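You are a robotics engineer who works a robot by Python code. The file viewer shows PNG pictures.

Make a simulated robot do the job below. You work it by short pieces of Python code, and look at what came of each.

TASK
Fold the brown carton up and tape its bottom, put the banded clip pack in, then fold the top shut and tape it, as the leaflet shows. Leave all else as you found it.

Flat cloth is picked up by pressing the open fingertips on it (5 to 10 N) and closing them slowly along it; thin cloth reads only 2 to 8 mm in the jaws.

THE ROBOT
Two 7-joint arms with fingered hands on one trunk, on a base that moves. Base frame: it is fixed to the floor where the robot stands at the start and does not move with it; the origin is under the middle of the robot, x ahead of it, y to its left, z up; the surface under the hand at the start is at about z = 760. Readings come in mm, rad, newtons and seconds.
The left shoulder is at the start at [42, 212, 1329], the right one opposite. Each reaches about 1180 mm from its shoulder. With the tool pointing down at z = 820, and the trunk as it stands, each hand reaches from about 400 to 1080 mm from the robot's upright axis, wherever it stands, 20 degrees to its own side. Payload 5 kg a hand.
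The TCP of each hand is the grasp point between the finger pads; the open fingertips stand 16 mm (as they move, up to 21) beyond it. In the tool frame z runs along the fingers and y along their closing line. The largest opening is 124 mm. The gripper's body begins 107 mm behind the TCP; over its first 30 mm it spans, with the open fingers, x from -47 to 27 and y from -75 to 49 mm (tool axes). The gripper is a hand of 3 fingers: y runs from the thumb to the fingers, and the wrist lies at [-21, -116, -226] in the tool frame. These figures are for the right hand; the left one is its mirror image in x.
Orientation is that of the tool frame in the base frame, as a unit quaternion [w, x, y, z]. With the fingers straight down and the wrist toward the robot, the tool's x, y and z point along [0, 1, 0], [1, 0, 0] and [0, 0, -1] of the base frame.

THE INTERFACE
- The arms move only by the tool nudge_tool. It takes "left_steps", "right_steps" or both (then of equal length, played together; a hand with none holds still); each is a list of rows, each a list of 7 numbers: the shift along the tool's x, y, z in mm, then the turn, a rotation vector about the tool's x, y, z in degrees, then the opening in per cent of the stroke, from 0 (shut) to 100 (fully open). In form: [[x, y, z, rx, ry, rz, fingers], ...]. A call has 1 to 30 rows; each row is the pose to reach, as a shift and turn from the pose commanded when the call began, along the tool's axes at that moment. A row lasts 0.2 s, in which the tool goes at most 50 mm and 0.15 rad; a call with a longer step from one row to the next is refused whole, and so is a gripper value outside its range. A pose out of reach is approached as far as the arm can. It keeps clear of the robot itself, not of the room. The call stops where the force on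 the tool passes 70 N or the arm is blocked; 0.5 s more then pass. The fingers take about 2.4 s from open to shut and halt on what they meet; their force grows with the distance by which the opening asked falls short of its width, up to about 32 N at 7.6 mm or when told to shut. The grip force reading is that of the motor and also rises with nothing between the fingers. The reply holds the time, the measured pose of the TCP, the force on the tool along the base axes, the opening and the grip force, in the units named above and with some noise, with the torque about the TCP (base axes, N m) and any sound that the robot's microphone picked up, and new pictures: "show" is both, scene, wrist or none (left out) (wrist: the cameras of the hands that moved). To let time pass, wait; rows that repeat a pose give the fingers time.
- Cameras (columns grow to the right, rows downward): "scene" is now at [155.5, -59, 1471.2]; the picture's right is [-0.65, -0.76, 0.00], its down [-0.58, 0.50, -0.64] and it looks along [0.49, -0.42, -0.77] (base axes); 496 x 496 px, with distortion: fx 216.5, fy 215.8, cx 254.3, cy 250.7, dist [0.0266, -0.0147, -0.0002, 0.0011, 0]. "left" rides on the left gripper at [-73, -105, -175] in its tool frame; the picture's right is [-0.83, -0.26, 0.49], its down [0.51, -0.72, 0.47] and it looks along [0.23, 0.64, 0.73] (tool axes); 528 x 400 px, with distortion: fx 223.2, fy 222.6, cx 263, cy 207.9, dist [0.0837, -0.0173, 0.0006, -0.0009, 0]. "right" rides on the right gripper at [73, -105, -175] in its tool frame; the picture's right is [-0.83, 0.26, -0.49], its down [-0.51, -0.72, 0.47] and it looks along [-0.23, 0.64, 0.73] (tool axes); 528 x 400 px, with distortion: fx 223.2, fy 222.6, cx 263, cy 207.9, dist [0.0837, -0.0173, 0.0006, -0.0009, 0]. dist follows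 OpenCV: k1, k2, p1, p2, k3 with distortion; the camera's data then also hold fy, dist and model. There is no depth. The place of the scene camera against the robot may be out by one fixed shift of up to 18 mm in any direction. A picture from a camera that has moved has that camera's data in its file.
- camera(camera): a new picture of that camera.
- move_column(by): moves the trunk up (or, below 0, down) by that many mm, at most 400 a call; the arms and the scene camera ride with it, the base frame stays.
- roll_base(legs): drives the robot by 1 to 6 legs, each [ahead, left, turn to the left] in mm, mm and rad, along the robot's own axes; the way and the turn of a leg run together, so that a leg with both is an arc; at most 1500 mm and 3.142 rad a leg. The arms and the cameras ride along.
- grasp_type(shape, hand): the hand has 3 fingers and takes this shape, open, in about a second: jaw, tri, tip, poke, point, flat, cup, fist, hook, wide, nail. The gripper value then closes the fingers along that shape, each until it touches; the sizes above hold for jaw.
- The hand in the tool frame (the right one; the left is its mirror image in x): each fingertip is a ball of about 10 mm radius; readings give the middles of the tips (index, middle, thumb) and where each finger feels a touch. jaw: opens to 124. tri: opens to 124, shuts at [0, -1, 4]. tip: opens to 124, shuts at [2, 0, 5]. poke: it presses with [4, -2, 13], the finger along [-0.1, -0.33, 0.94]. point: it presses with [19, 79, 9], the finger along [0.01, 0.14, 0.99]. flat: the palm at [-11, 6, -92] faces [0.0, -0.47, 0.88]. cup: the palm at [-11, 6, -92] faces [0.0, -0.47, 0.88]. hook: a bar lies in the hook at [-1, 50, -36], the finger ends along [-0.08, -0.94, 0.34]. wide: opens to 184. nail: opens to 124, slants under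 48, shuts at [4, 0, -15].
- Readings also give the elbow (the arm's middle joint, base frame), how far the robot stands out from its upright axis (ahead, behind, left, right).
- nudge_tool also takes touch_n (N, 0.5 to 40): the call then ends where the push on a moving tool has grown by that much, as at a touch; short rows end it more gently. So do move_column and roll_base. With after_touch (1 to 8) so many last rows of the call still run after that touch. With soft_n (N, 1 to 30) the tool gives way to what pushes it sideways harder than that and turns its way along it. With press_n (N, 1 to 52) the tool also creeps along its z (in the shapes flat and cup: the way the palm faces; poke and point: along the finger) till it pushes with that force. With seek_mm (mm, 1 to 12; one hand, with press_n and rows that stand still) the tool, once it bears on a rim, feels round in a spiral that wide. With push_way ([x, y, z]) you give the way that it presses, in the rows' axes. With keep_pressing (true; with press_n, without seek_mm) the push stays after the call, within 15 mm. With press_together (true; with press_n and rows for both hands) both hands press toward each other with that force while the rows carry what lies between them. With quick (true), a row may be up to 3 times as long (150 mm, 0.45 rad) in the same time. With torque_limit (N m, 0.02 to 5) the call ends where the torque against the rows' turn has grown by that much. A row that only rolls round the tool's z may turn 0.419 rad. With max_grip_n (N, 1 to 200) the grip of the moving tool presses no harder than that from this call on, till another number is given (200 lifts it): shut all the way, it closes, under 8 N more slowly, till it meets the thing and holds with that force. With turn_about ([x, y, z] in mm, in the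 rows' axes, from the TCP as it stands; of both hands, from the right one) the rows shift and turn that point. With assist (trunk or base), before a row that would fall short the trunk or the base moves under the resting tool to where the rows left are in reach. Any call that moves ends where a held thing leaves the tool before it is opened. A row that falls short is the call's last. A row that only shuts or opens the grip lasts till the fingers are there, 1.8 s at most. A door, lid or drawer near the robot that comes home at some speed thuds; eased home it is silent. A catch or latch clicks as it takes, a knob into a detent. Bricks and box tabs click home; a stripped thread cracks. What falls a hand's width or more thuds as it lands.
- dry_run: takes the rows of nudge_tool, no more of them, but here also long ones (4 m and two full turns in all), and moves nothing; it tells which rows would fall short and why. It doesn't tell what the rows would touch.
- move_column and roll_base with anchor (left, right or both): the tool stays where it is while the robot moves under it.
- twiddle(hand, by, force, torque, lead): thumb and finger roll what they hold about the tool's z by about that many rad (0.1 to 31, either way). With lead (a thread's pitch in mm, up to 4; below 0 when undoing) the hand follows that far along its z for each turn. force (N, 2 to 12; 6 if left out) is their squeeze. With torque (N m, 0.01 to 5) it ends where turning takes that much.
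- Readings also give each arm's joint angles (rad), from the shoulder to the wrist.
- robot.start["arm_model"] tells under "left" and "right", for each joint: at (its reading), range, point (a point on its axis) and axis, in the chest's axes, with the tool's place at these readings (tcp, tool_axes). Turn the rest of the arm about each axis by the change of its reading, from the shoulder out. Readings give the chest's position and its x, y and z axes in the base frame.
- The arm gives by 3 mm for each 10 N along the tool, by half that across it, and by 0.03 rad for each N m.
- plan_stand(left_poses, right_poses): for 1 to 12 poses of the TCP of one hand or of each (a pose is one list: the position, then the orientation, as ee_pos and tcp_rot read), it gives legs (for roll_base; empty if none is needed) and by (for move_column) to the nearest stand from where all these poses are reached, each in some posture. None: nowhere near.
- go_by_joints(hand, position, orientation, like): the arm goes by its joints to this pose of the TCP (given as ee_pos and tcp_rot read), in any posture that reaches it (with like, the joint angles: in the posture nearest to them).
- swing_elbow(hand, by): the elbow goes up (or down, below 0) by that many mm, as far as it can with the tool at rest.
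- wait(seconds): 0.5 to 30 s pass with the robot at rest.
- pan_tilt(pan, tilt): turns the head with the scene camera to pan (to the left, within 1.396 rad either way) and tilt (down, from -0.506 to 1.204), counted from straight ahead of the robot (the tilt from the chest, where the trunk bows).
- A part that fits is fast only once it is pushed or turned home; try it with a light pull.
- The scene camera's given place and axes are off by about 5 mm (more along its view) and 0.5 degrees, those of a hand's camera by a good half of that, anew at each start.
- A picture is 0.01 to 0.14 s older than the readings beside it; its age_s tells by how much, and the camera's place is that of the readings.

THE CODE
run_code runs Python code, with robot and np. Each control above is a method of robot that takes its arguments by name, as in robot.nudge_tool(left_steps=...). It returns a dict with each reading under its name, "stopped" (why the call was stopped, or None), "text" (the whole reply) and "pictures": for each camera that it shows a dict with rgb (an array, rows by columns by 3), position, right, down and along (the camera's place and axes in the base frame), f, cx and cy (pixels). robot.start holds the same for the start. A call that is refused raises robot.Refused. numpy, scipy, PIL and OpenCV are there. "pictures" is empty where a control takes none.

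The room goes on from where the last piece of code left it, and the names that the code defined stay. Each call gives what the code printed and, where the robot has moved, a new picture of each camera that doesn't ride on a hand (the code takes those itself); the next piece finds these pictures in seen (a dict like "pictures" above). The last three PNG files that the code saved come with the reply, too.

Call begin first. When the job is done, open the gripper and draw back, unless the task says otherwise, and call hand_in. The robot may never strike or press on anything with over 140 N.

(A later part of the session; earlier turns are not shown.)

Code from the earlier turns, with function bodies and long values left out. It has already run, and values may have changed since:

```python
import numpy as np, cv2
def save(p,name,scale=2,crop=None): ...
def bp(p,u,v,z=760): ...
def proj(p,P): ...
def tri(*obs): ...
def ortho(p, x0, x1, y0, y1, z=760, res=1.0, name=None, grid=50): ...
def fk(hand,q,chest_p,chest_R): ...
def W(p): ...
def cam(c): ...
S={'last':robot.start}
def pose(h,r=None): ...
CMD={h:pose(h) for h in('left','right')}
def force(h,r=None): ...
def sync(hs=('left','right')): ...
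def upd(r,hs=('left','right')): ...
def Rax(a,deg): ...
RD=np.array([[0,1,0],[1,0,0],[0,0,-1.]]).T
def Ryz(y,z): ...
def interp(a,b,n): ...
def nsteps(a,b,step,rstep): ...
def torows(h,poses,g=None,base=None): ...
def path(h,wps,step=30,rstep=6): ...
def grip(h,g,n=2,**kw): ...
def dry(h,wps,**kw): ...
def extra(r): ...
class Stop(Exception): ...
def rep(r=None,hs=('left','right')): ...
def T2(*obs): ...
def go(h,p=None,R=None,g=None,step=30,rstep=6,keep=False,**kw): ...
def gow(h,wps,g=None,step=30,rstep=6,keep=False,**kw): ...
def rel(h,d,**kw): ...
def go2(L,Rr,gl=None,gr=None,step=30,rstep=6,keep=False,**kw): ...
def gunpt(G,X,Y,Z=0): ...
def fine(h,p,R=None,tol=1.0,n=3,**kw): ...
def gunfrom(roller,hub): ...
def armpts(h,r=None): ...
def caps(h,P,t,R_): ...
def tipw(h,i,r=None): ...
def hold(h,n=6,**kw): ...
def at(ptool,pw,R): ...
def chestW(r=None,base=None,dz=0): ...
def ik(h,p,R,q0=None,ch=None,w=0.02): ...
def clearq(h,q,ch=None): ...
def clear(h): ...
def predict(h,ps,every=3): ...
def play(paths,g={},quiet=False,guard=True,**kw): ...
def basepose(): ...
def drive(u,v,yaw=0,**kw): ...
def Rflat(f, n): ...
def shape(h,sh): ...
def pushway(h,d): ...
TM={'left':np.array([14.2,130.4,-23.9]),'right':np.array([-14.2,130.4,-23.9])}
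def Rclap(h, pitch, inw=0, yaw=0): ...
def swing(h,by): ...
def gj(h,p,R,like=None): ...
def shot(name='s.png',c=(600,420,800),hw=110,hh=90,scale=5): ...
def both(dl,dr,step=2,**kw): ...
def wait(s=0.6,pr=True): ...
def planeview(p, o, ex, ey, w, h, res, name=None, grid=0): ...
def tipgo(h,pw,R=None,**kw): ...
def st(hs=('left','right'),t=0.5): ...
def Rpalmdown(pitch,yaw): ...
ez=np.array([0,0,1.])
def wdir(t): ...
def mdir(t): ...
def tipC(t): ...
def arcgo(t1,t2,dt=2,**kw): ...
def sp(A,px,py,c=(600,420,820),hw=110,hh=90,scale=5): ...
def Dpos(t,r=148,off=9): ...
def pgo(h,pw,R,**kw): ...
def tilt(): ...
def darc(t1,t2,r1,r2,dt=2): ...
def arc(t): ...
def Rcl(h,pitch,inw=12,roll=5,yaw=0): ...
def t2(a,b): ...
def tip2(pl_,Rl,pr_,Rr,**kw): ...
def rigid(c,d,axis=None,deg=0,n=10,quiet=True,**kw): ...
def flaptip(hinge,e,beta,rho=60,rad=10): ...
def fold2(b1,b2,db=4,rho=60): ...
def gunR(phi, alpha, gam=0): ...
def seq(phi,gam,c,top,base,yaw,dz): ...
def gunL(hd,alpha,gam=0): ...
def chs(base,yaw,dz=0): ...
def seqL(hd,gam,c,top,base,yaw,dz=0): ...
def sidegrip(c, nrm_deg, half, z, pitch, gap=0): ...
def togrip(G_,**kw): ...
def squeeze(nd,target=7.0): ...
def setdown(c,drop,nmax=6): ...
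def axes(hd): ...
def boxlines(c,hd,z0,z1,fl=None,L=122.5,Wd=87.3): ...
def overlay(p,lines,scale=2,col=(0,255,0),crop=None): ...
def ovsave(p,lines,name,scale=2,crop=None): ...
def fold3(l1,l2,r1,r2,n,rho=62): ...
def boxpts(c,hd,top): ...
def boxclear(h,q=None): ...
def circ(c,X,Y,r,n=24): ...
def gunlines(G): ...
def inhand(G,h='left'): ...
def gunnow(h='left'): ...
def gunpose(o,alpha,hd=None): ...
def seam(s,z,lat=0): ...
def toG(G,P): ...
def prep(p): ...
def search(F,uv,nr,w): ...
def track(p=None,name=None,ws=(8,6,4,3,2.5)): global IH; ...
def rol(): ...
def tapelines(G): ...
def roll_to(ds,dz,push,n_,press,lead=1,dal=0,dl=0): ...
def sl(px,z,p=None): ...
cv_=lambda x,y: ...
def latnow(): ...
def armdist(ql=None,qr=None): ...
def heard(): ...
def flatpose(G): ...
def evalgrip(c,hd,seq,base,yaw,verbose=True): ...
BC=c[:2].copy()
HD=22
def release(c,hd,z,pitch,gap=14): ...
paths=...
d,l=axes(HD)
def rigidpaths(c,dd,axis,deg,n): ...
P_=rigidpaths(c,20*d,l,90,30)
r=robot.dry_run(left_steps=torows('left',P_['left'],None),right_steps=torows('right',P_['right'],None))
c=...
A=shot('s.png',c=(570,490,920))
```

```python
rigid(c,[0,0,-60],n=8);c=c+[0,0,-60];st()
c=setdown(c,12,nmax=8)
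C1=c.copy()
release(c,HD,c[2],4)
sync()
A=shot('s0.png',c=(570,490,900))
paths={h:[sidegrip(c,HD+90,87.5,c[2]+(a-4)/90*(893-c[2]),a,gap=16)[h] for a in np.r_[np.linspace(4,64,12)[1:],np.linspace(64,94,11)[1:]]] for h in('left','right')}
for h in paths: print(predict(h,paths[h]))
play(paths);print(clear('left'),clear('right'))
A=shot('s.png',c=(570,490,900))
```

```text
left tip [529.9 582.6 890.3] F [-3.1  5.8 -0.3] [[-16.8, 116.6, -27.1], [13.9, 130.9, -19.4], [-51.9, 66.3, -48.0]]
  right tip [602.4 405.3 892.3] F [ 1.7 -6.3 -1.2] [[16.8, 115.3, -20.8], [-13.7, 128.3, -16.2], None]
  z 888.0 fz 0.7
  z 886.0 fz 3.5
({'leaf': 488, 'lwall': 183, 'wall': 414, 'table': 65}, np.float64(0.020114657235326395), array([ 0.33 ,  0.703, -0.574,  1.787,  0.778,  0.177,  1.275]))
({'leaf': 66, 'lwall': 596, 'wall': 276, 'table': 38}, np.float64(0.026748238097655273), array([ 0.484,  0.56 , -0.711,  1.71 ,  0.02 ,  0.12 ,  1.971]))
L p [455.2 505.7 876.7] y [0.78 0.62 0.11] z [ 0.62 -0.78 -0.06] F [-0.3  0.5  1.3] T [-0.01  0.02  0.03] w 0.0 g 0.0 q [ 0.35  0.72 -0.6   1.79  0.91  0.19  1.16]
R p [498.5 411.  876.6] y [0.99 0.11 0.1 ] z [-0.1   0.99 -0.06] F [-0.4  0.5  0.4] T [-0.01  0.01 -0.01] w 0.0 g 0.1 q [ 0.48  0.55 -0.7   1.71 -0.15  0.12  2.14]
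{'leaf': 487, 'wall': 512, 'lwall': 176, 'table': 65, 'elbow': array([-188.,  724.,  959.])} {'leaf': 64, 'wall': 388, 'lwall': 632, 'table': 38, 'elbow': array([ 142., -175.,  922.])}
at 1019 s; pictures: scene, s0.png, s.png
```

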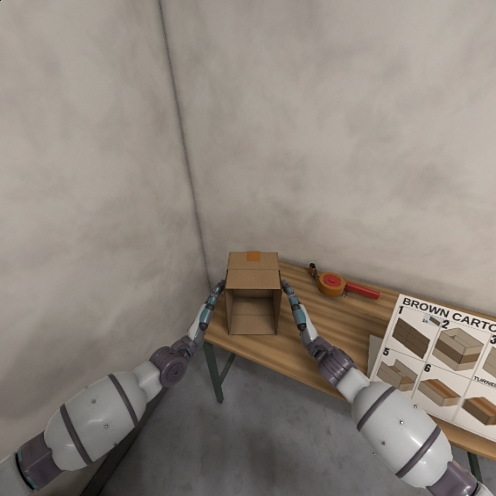

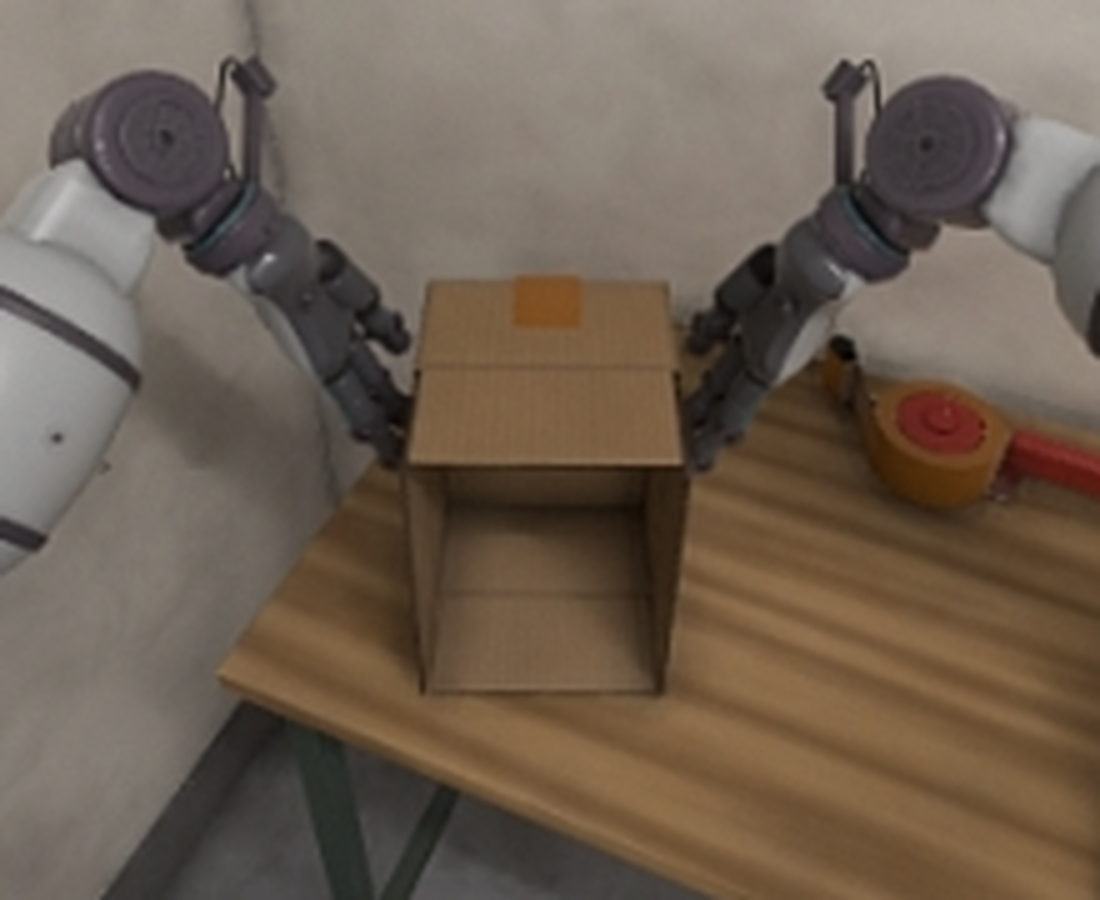

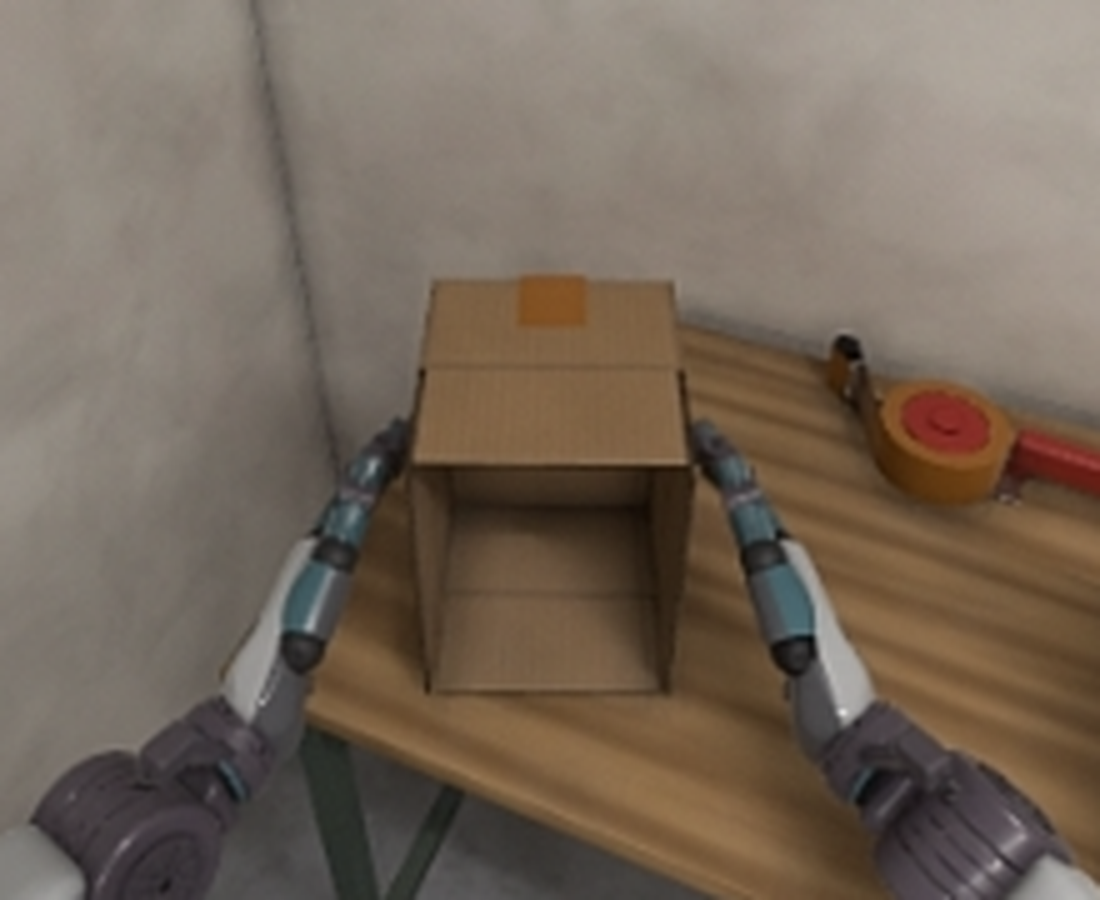

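```python
def shortposes(c,hd,beta,pL,pR,inw=20,yawoff=0,rho=60,zh=860):
    d,l=axes(hd);out={}
    for h,s,pp in(('left',1,pL),('right',-1,pR)):
        R_=Rcl(h,pp,inw,0,hd-90+yawoff);hinge=np.r_[c[:2],zh]+s*121*d
        out[h]=(at(TM[h],flaptip(hinge,-s*d,beta,rho),R_),R_)
    return out
yaw0=np.degrees(basepose()[1])
for c_,hd in(((552,525),30),((560,480),45),((560,480),60)):
  for base,yaw in(((-130,300),0),((-160,330),-10),((-130,210),15)):
    ch=chs(base,yaw-yaw0)
    for yo in(0,25):
      out=[];qs={}
      for h in('left','right'):
        best=None
        for pp in(-10,10,30):
          for q0 in([1.0,0.5,-0.5,1.7,1.1,-1.5,2.1],[1.4,0.7,-1.2,1.7,1.7,-1.3,2.1]):
            q=np.array(q0);res=[]
            for b in(0,60,134):
                q,e,ea=ik(h,*shortposes(c_,hd,b,pp,pp,yawoff=yo)[h],q,ch);cl=clearq(h,q,ch);res.append((e+ea*3,cl['leaf'],cl['lwall'],abs(q[5]),abs(q[6]),q[3]))
            res=np.array(res);sc=res[:,0].max()+max(0,100-res[:,2].min())+max(0,60-res[:,1].min())+30*max(0,res[:,3].max()-1.6)+30*max(0,res[:,4].max()-2.6)+50*max(0,res[:,5].max()-2.3)
            if best is None or sc<best[0]: best=(sc,pp,res,q)
        sc,pp,res,q=best;qs[h]=q
        out.append(f"{h[0]} sc{sc:.0f} p{pp} e{res[:,0].max():.0f} leaf{res[:,1].min():.0f} lw{res[:,2].min():.0f} q6 {res[:,3].max():.2f} q7 {res[:,4].max():.2f} q4 {res[:,5].max():.2f}")
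      print(c_,hd,base,yaw,yo,' | '.join(out))
```

```text
(552, 525) 30 (-130, 300) 0 0 l sc11 p10 e0 leaf518 lw126 q6 1.97 q7 0.73 q4 0.91 | r sc13 p30 e2 leaf432 lw388 q6 1.54 q7 2.96 q4 2.04
(552, 525) 30 (-130, 300) 0 25 l sc11 p10 e0 leaf531 lw121 q6 1.97 q7 1.31 q4 1.18 | r sc10 p30 e0 leaf318 lw447 q6 1.52 q7 2.93 q4 2.21
(552, 525) 30 (-160, 330) -10 0 l sc11 p10 e0 leaf518 lw101 q6 1.97 q7 0.82 q4 0.97 | r sc11 p30 e0 leaf434 lw387 q6 1.53 q7 2.96 q4 1.98
(552, 525) 30 (-160, 330) -10 25 l sc11 p10 e0 leaf531 lw107 q6 1.97 q7 1.35 q4 1.23 | r sc7 p30 e0 leaf348 lw447 q6 1.45 q7 2.82 q4 2.13
(552, 525) 30 (-130, 210) 15 0 l sc60 p30 e49 leaf559 lw128 q6 1.97 q7 0.11 q4 0.26 | r sc37 p10 e26 leaf347 lw464 q6 1.56 q7 2.96 q4 2.11
(552, 525) 30 (-130, 210) 15 25 l sc6 p30 e0 leaf558 lw106 q6 1.78 q7 0.81 q4 0.98 | r sc11 p30 e0 leaf284 lw447 q6 1.56 q7 2.96 q4 2.15
(560, 480) 45 (-130, 300) 0 0 l sc9 p10 e0 leaf497 lw100 q6 1.88 q7 1.14 q4 1.12 | r sc11 p30 e0 leaf320 lw488 q6 1.55 q7 2.96 q4 2.22
(560, 480) 45 (-130, 300) 0 25 l sc2 p30 e0 leaf518 lw110 q6 1.65 q7 1.36 q4 1.60 | r sc0 p30 e0 leaf271 lw533 q6 1.40 q7 2.60 q4 2.28
(560, 480) 45 (-160, 330) -10 0 l sc10 p30 e0 leaf531 lw104 q6 1.95 q7 1.01 q4 1.32 | r sc10 p30 e0 leaf337 lw488 q6 1.48 q7 2.93 q4 2.13
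(560, 480) 45 (-160, 330) -10 25 l sc7 p10 e0 leaf502 lw110 q6 1.82 q7 1.64 q4 1.43 | r sc0 p30 e0 leaf285 lw533 q6 1.35 q7 2.51 q4 2.16
(560, 480) 45 (-130, 210) 15 0 l sc10 p30 e0 leaf531 lw127 q6 1.92 q7 0.68 q4 0.87 | r sc11 p30 e0 leaf310 lw488 q6 1.59 q7 2.96 q4 2.18
(560, 480) 45 (-130, 210) 15 25 l sc0 p30 e0 leaf518 lw116 q6 1.47 q7 1.12 q4 1.30 | r sc4 p30 e0 leaf243 lw533 q6 1.44 q7 2.73 q4 2.29
(560, 480) 60 (-130, 300) 0 0 l sc10 p-10 e0 leaf489 lw125 q6 1.93 q7 1.55 q4 1.03 | r sc3 p30 e0 leaf281 lw527 q6 1.43 q7 2.71 q4 2.24
(560, 480) 60 (-130, 300) 0 25 l sc3 p10 e0 leaf510 lw103 q6 1.70 q7 1.84 q4 1.58 | r sc0 p10 e0 leaf168 lw573 q6 1.48 q7 2.51 q4 2.03
(560, 480) 60 (-160, 330) -10 0 l sc9 p-10 e0 leaf489 lw100 q6 1.88 q7 1.58 q4 1.08 | r sc1 p30 e0 leaf297 lw527 q6 1.37 q7 2.63 q4 2.13
(560, 480) 60 (-160, 330) -10 25 l sc9 p-10 e0 leaf508 lw122 q6 1.89 q7 2.02 q4 1.31 | r sc0 p10 e0 leaf179 lw573 q6 1.49 q7 2.38 q4 1.86
(560, 480) 60 (-130, 210) 15 0 l sc8 p30 e0 leaf536 lw94 q6 1.66 q7 0.95 q4 1.18 | r sc9 p30 e0 leaf248 lw527 q6 1.48 q7 2.88 q4 2.25
(560, 480) 60 (-130, 210) 15 25 l sc0 p30 e0 leaf514 lw134 q6 1.58 q7 1.42 q4 1.53 | r sc0 p30 e0 leaf199 lw568 q6 1.34 q7 2.49 q4 2.26
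at 1019 s; pictures: none, as the robot has not moved
```

```python
d,l=axes(HD);c=np.r_[C1[:2],892.]
togrip(sidegrip(c,HD+90,87.5,892,94,gap=0),step=4,quiet=True)
n=squeeze(HD+90,8)
rigid(c,[0,0,15],n=4);c=c+[0,0,15];st()
rigid(c,[0,0,28],n=4);c=c+[0,0,28]
for k,nn in enumerate((20,12,12)):
    rigid(c,-4*d,l,30,n=nn);c=c-4*d;st()
    f=(force('left')@l-force('right')@l)/2
    if f<5: both(-1.5*l,1.5*l,quiet=True)
print(clear('left'),clear('right'),c)
A=shot('s.png',c=(570,490,920))
```

```text
left tip [556.8 591.7 875.8] F [-3.1  7.2 -0.4] [[-16.0, 116.3, -22.4], [14.9, 128.7, -16.2], None]
  right tip [622.6 411.9 878. ] F [ 2.2 -7.6  0.5] [[17.3, 115.1, -24.1], [-13.7, 128.9, -17.1], None]
  left tip [554.1 592.3 890. ] F [-3.5  6.9 -0.5] [[-17.3, 116.6, -23.1], [15.1, 129.2, -16.1], None]
  right tip [624.1 412.2 891.7] F [ 2.5 -7.5  0.2] [[16.7, 117.5, -24.2], [-13.6, 129.4, -17.7], None]
  left tip [543.7 589.8 917.1] F [-2.1  6.9 -1.3] [[-18.1, 118.2, -26.6], [15.5, 130.7, -20.0], None]
  right tip [610.3 408.6 919.9] F [ 2.  -6.6  0.4] [[18.0, 116.4, -21.3], [-12.6, 127.9, -15.6], None]
  left tip [530.7 582.1 921.4] F [-3.9  7.6 -1. ] [[-15.9, 116.2, -22.8], [14.8, 127.9, -16.9], None]
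  right tip [601.2 401.7 920. ] F [ 3.7 -8.9 -0.4] [[17.1, 116.6, -24.2], [-13.5, 128.2, -15.8], None]
  left tip [521.7 578.3 926.8] F [-4.2  7.6 -0.9] [[-17.1, 117.1, -22.8], [15.2, 129.4, -16.5], None]
  right tip [590.4 399.8 929.9] F [ 3.1 -8.1  0.1] [[15.9, 117.3, -24.7], [-16.0, 128.3, -15.6], None]
{'leaf': 525, 'wall': 340, 'lwall': 198, 'table': 297, 'elbow': array([  76.,  702., 1006.])} {'leaf': 125, 'wall': 225, 'lwall': 565, 'table': 297, 'elbow': array([ 418., -114., 1190.])} [569.417 494.997 935.   ]
at 1042 s; pictures: scene, s.png
```

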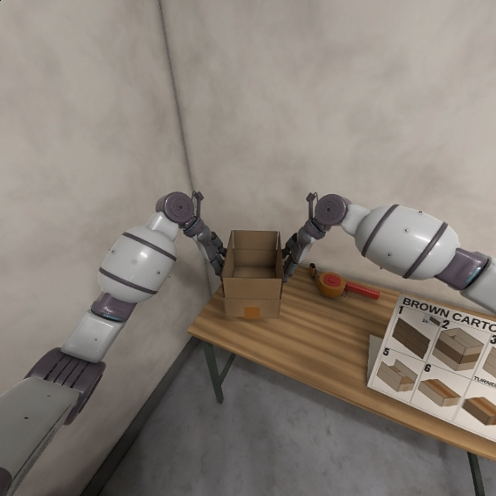

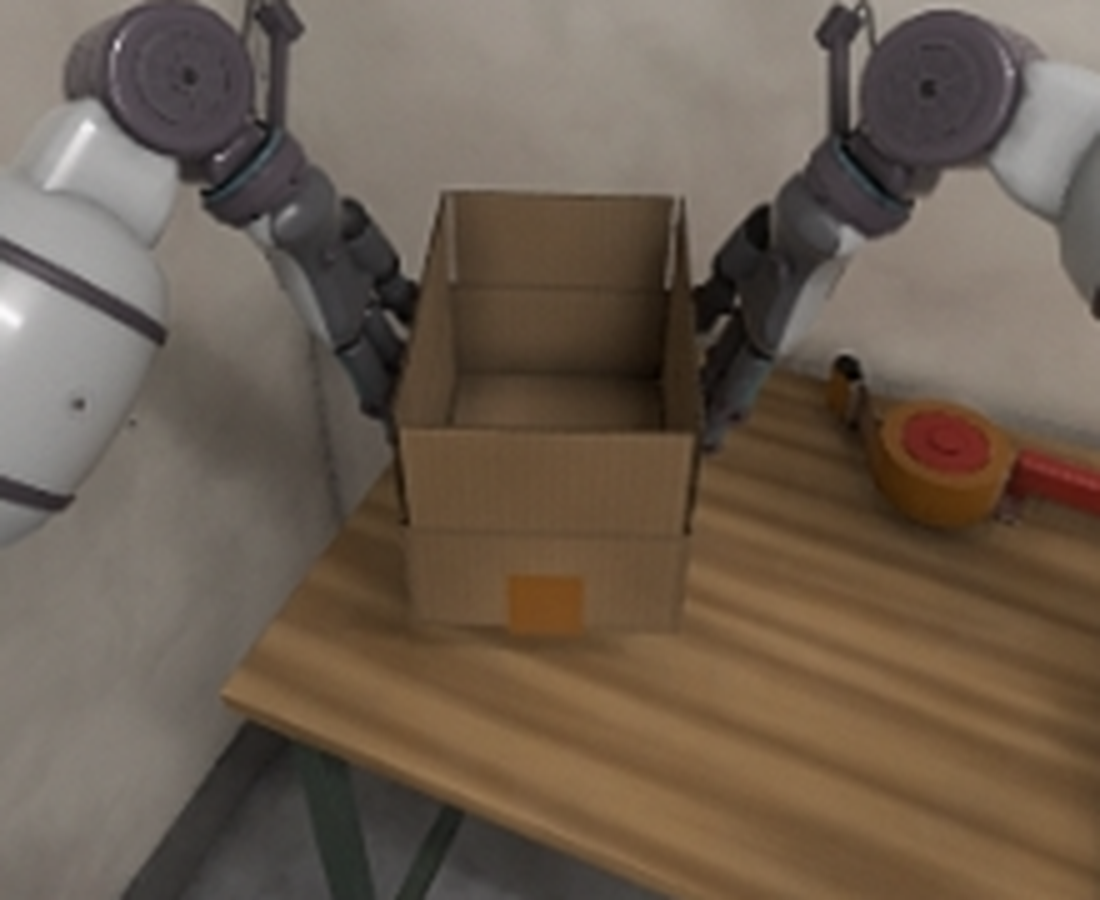

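```python
def setpath(cc,hd):
    dn,ln=axes(hd);tg=np.r_[np.array(cc)+10*dn[:2],816]
    return rigidpaths(c,tg-c,ez,hd-HD,20)
for cc,hd in(((560,500),35),((560,500),45),((560,520),45),((555,520),40)):
    P_=setpath(cc,hd);print(cc,hd,[(h,predict(h,P_[h])[0],predict(h,P_[h])[2].round(2)) for h in P_])
    for base,yaw in(((-162,200),15),((-180,200),22),((-200,240),15)):
        ch=chs(base,yaw-yaw0);q=np.array([0.21,0.37,-0.42,2.05,-0.1,0.01,1.72]);res=[];dn,ln=axes(hd)
        for s_,z_,al in((-135,60,85),(-135,-52,85),(-135,12,85),(-60,12,85),(0,12,60),(135,12,32),(135,-55,32),(135,-55,48),(190,20,48)):
            q,e,ea=ik('left',*gunpose(np.r_[cc,866+z_]+s_*dn,al,hd),q,ch);cl=clearq('left',q,ch);res.append((e,cl['lwall'],cl['table'],q[3]))
        res=np.array(res)
        qr,er_,_=ik('right',np.r_[cc,882]+28*dn,Rax('z',hd+77)@RD,[1.5,0.27,-1.2,1.06,1.7,-1.3,-1.1],ch)
        print('   ',base,yaw,f"L e{res[:,0].max():.0f} lw{res[:,1].min():.0f} tab{res[:,2].min():.0f} q4 {res[:,3].min():.2f}-{res[:,3].max():.2f} | R e{er_:.0f}",qr.round(2),clearq('right',qr,ch)['leaf'])
```

```text
(560, 500) 35 [('left', {'leaf': 503, 'lwall': 204, 'wall': 350, 'table': 174}, array([ 0.73,  0.45, -0.3 ,  1.74,  1.04, -1.54,  2.24])), ('right', {'leaf': 56, 'lwall': 538, 'wall': 200, 'table': 174}, array([ 1.4 ,  0.49, -1.27,  1.3 ,  1.75, -1.25,  1.78]))]
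    (-162, 200) 15 L e0 lw158 tab115 q4 1.08-2.10 | R e0 [ 1.45  0.18 -1.23  0.94  1.66 -1.2  -1.11] 149
    (-180, 200) 22 L e0 lw163 tab117 q4 0.87-2.02 | R e0 [ 1.43  0.33 -1.19  1.    1.67 -1.18 -1.09] 144
    (-200, 240) 15 L e0 lw152 tab116 q4 0.99-2.05 | R e0 [ 1.46  0.2  -1.2   0.86  1.69 -1.24 -1.22] 173
(560, 500) 45 [('left', {'leaf': 489, 'lwall': 205, 'wall': 354, 'table': 174}, array([ 0.67,  0.43, -0.29,  1.83,  0.92, -1.5 ,  2.43])), ('right', {'leaf': 64, 'lwall': 511, 'wall': 185, 'table': 174}, array([ 1.43,  0.41, -1.27,  1.15,  1.79, -1.38,  1.57]))]
    (-162, 200) 15 L e0 lw168 tab116 q4 1.25-2.12 | R e0 [ 1.47  0.12 -1.22  0.83  1.7  -1.31 -1.32] 167
    (-180, 200) 22 L e0 lw174 tab117 q4 1.08-2.04 | R e0 [ 1.46  0.27 -1.19  0.89  1.72 -1.29 -1.29] 162
    (-200, 240) 15 L e0 lw166 tab115 q4 1.18-2.05 | R e0 [ 1.49  0.13 -1.2   0.73  1.72 -1.35 -1.42] 192
(560, 520) 45 [('left', {'leaf': 508, 'lwall': 204, 'wall': 354, 'table': 174}, array([ 0.67,  0.45, -0.26,  1.81,  0.95, -1.5 ,  2.4 ])), ('right', {'leaf': 75, 'lwall': 491, 'wall': 185, 'table': 174}, array([ 1.44,  0.37, -1.27,  1.11,  1.79, -1.38,  1.57]))]
    (-162, 200) 15 L e0 lw151 tab117 q4 1.22-2.12 | R e0 [ 1.48  0.07 -1.22  0.76  1.7  -1.3  -1.33] 187
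    (-180, 200) 22 L e0 lw159 tab116 q4 1.05-2.03 | R e0 [ 1.47  0.22 -1.19  0.83  1.71 -1.29 -1.31] 181
    (-200, 240) 15 L e0 lw149 tab116 q4 1.15-2.05 | R e0 [ 1.5   0.08 -1.2   0.66  1.72 -1.35 -1.44] 213
(555, 520) 40 [('left', {'leaf': 517, 'lwall': 203, 'wall': 353, 'table': 174}, array([ 0.69,  0.46, -0.27,  1.78,  1.01, -1.52,  2.31])), ('right', {'leaf': 68, 'lwall': 505, 'wall': 198, 'table': 174}, array([ 1.42,  0.42, -1.27,  1.21,  1.77, -1.31,  1.69]))]
    (-162, 200) 15 L e0 lw150 tab114 q4 1.15-2.12 | R e0 [ 1.47  0.11 -1.23  0.85  1.68 -1.24 -1.21] 175
    (-180, 200) 22 L e0 lw156 tab116 q4 0.96-2.03 | R e0 [ 1.45  0.26 -1.2   0.91  1.69 -1.23 -1.19] 169
    (-200, 240) 15 L e0 lw146 tab116 q4 1.08-2.06 | R e0 [ 1.48  0.13 -1.2   0.76  1.71 -1.29 -1.31] 199
at 1042 s; pictures: none, as the robot has not moved
```

```python
dn,ln=axes(45);tg=np.r_[np.array([560,520])+10*dn[:2],860]
rigid(c,tg-c,ez,45-HD,n=20);c=tg;HD=45;d,l=axes(HD);st()
f=(force('left')@l-force('right')@l)/2;print(f,clear('left'),clear('right'))
if f<5: both(-1.5*l,1.5*l,quiet=True)
rigid(c,[0,0,-25],n=5);c=c+[0,0,-25]
c=setdown(c,10,nmax=9)
BC=np.array([560.,520]);TOP=866
A=cam('scene');ovsave(A,boxlines(BC,HD,760,864,(0,0)),'s.png',5,crop=(160,190,360,370))
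print(clear('left'),clear('right'))
```

```text
left tip [492.  584.1 852.6] F [-8.3  7.3 -0.4] [[-17.0, 116.1, -22.4], [15.2, 129.0, -17.0], None]
  right tip [623.  445.5 853.9] F [ 8.1 -7.   0.5] [[16.5, 116.6, -24.1], [-13.9, 128.8, -16.7], None]
10.820875290562885 {'leaf': 517, 'wall': 408, 'lwall': 219, 'table': 222, 'elbow': array([  0., 681., 951.])} {'leaf': 97, 'wall': 188, 'lwall': 495, 'table': 223, 'elbow': array([ 427.,   -9., 1169.])}
  z 825.0 fz -2.5
  z 823.0 fz -2.4
  z 821.0 fz -2.0
  z 819.0 fz -1.7
  z 817.0 fz -0.6
  z 815.0 fz -0.1
  z 813.0 fz 5.1
{'leaf': 510, 'wall': 408, 'lwall': 227, 'table': 176, 'elbow': array([-16., 673., 941.])} {'leaf': 78, 'wall': 189, 'lwall': 495, 'table': 177, 'elbow': array([ 419.,   -2., 1147.])}
at 1058 s; pictures: scene, s.png
```

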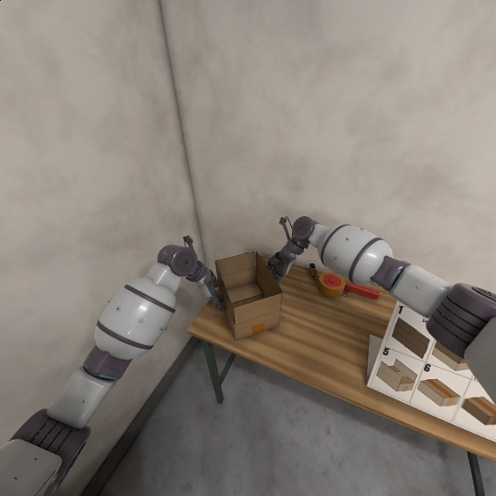

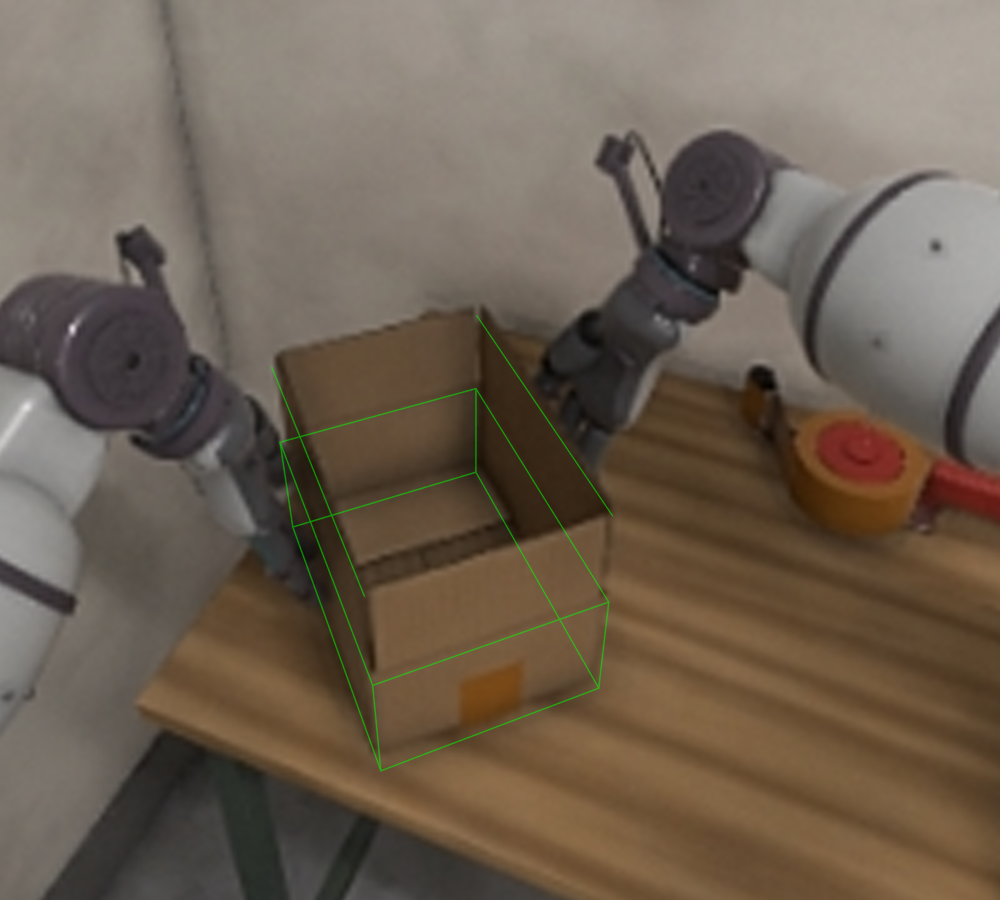

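```python
release(c,HD,c[2],4,gap=22)
togrip(sidegrip(c,HD+90,87.5,930,8,gap=35),step=20,quiet=True)
togrip(sidegrip(c-30*d,HD+90,87.5,1030,25,gap=40),step=25,quiet=True)
print(clear('left'),clear('right'))
for h in('left','right'):
    B=cam(h);ovsave(B,boxlines(BC,HD,760,864,(0,0)),h[0]+'.png',1.6)
shape('left','jaw');shape('right','jaw');sync();rep()
```

```text
{'leaf': 547, 'wall': 521, 'lwall': 175, 'table': 371, 'elbow': array([-26., 725., 976.])} {'leaf': 153, 'wall': 243, 'lwall': 602, 'table': 370, 'elbow': array([ 408., -149., 1201.])}
L p [ 453.6  519.4 1130.1] y [ 0.12  0.5  -0.86] z [ 0.71 -0.64 -0.28] F [-0.1 -0.2  0.1] T [-0.03  0.02  0.05] w 117.4 g 0.1 q [ 0.74  0.58 -0.22  2.29  0.86 -1.66  2.58]
R p [ 559.6  412.8 1129.3] y [ 0.51  0.12 -0.85] z [-0.64  0.71 -0.28] F [-0.8 -0.3 -0.5] T [ 0.02 -0.05  0.  ] w 118.1 g 0.0 q [ 1.5   0.7  -1.12  1.61  1.81 -1.24  1.62]
at 1067 s; pictures: scene, l.png, r.png
```

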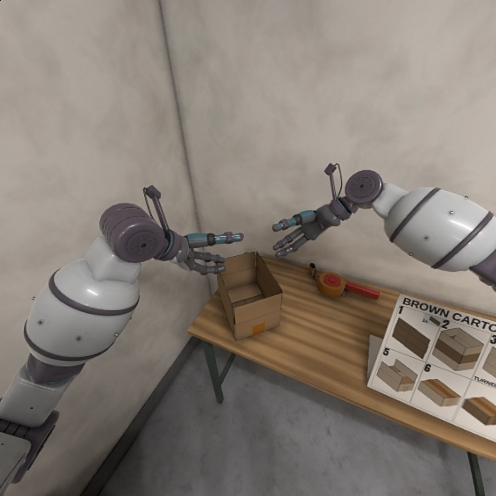

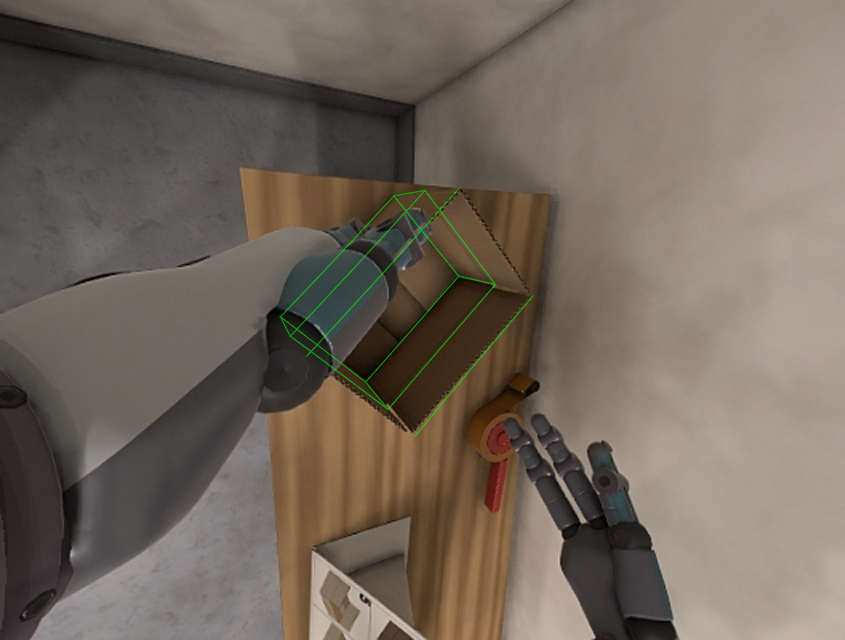

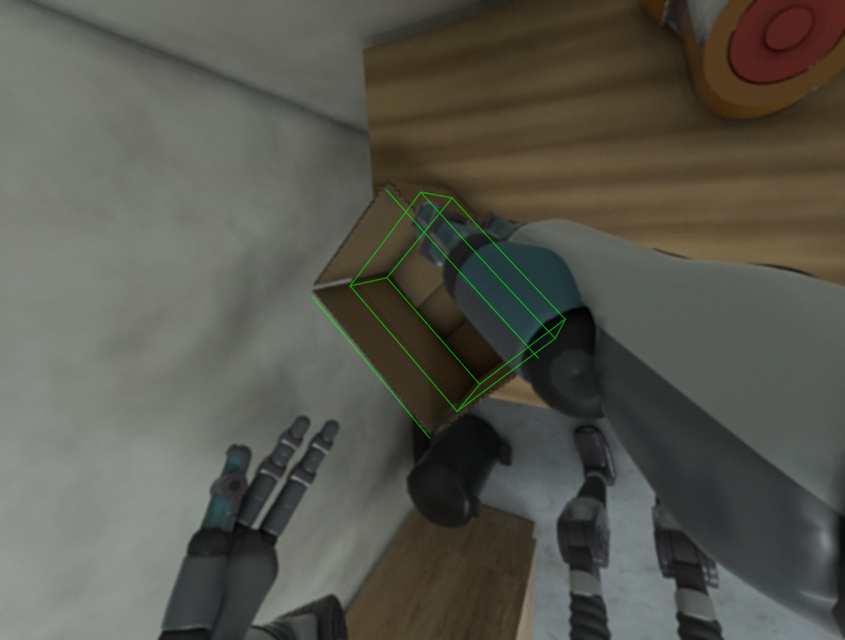

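```python
go2(([400,520,1200],Rcl('left',40,24,0,30)),([480,150,1200],Rax('z',40)@RD),quiet=True)
print(clear('left'),clear('right'))
r=robot.pan_tilt(pan=-1.0,tilt=0.8);S['last']=r
A=cam('scene');save(A,'s.png',2)
```

```text
{'leaf': 600, 'wall': 563, 'lwall': 159, 'table': 999, 'elbow': array([-98., 741., 971.])} {'leaf': 279, 'wall': 406, 'lwall': 792, 'table': 515, 'elbow': array([ 282., -350., 1304.])}
at 1075 s; pictures: scene, s.png
```

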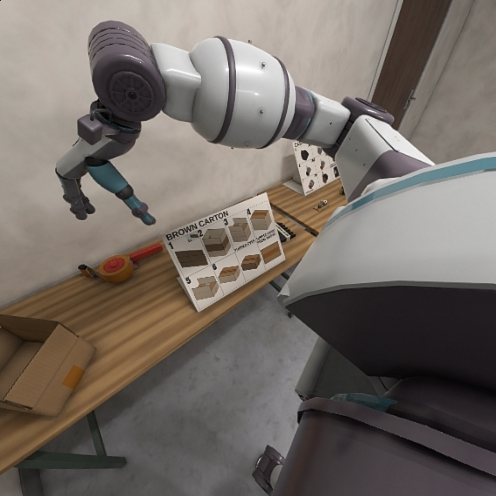

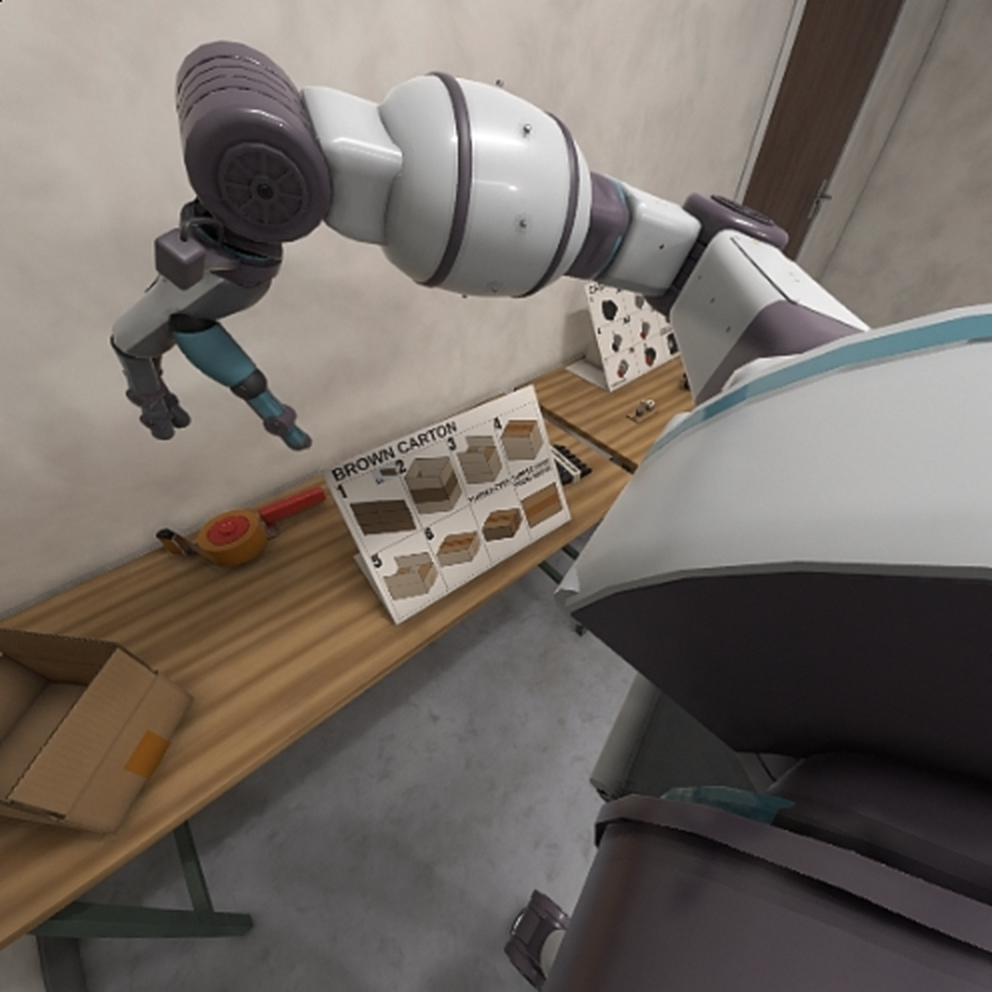

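```python
for px in((300,397),(297,390),(320,340),(290,313),(370,378)):
    print(px,[bp(A,*px,z).round() for z in(0,200,450)])
save(A,'s1.png',5,crop=(260,280,420,440))
B=cam('right');save(B,'r.png',1.5)
print({k:v for k,v in S['last'].items() if 'out' in k})
```

```text
(300, 397) [array([  65., -199.,    0.]), array([  60., -149.,  200.]), array([ 55., -86., 450.])]
(297, 390) [array([  99., -212.,    0.]), array([  90., -160.,  200.]), array([ 78., -95., 450.])]
(320, 340) [array([ 192., -549.,   -0.]), array([ 170., -451.,  200.]), array([ 143., -329.,  450.])]
(290, 313) [array([ 458., -541.,    0.]), array([ 400., -445.,  200.]), array([ 328., -324.,  450.])]
(370, 378) [array([-142., -593.,    0.]), array([-119., -489.,  200.]), array([ -89., -360.,  450.])]
{'stands out': [661.0, 260.0, 593.0, 740.0]}
at 1077 s; pictures: s1.png, r.png
```

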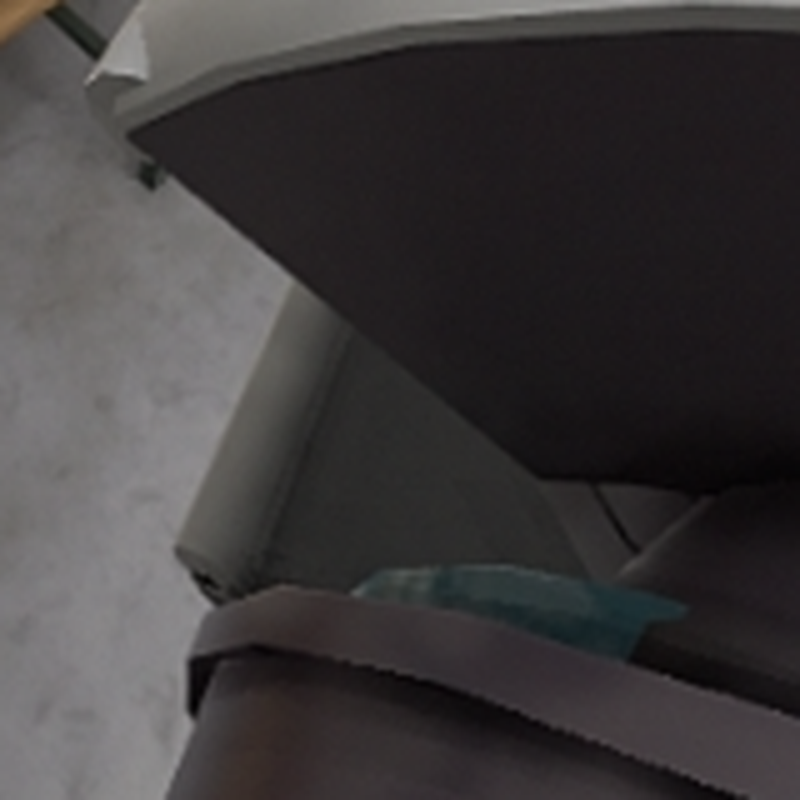

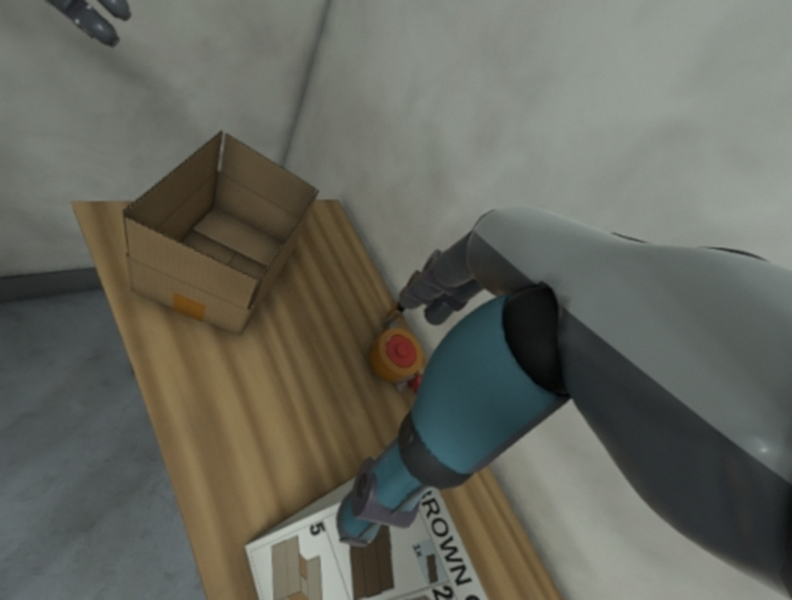

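```python
drive(-140,-40,0);print(clear('left'),clear('right'))
A=cam('scene');save(A,'s1.png',2)
```

```text
base [-140.  -35.] 0.5 None ['stops so far: 6, the hardest at 83 N']
{'leaf': 277, 'wall': 487, 'lwall': 433, 'table': 408, 'elbow': array([ 32., 467., 970.])} {'leaf': 289, 'wall': 473, 'lwall': 1147, 'table': 515, 'elbow': array([  89., -687., 1304.])}
at 1083 s; pictures: scene, s1.png
```

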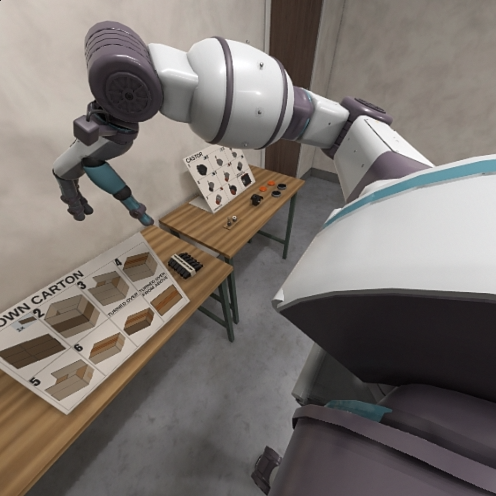

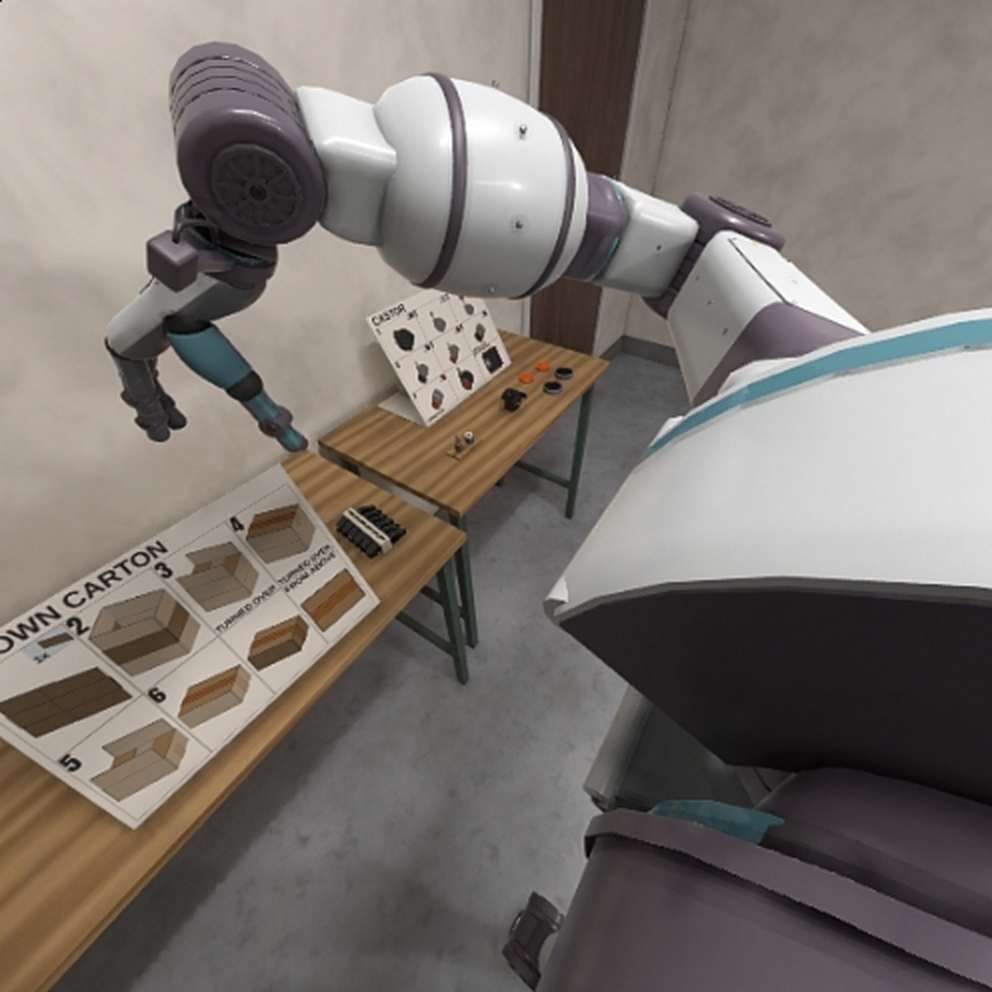

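```python
drive(-130,-280,0);print(clear('left'),clear('right'))
r=robot.pan_tilt(pan=-0.3,tilt=0.8);S['last']=r
sync()
RP=Rax('z',80)@RD
go('right',[545,-600,1120],RP,quiet=True)
go('right',[545,-570,980],RP);print(clear('right'))
A=cam('scene');B=cam('right');save(B,'r.png',2)
_=ortho(B,400,720,-620,-320,z=790,res=0.4,name='o.png',grid=20)
```

```text
base [-133. -286.] 0.2 None ['stops so far: 6, the hardest at 83 N']
{'leaf': 219, 'wall': 478, 'lwall': 684, 'table': 408, 'elbow': array([ 42., 216., 971.])} {'leaf': 326, 'wall': 466, 'lwall': 1398, 'table': 515, 'elbow': array([  95., -939., 1302.])}
R p [ 546.2 -565.1  979.2] y [0.17 0.98 0.  ] z [ 0.  0. -1.] F [ 0.1 -0.2  0.2] T [-0.02  0.01 -0.04] w 117.3 g 0.1 q [ 1.37  1.03 -1.14  1.66  1.83 -1.16 -0.94]
{'leaf': 192, 'wall': 327, 'lwall': 1396, 'table': 294, 'elbow': array([ 156., -890., 1210.])}
at 1094 s; pictures: scene, r.png, o.png
```

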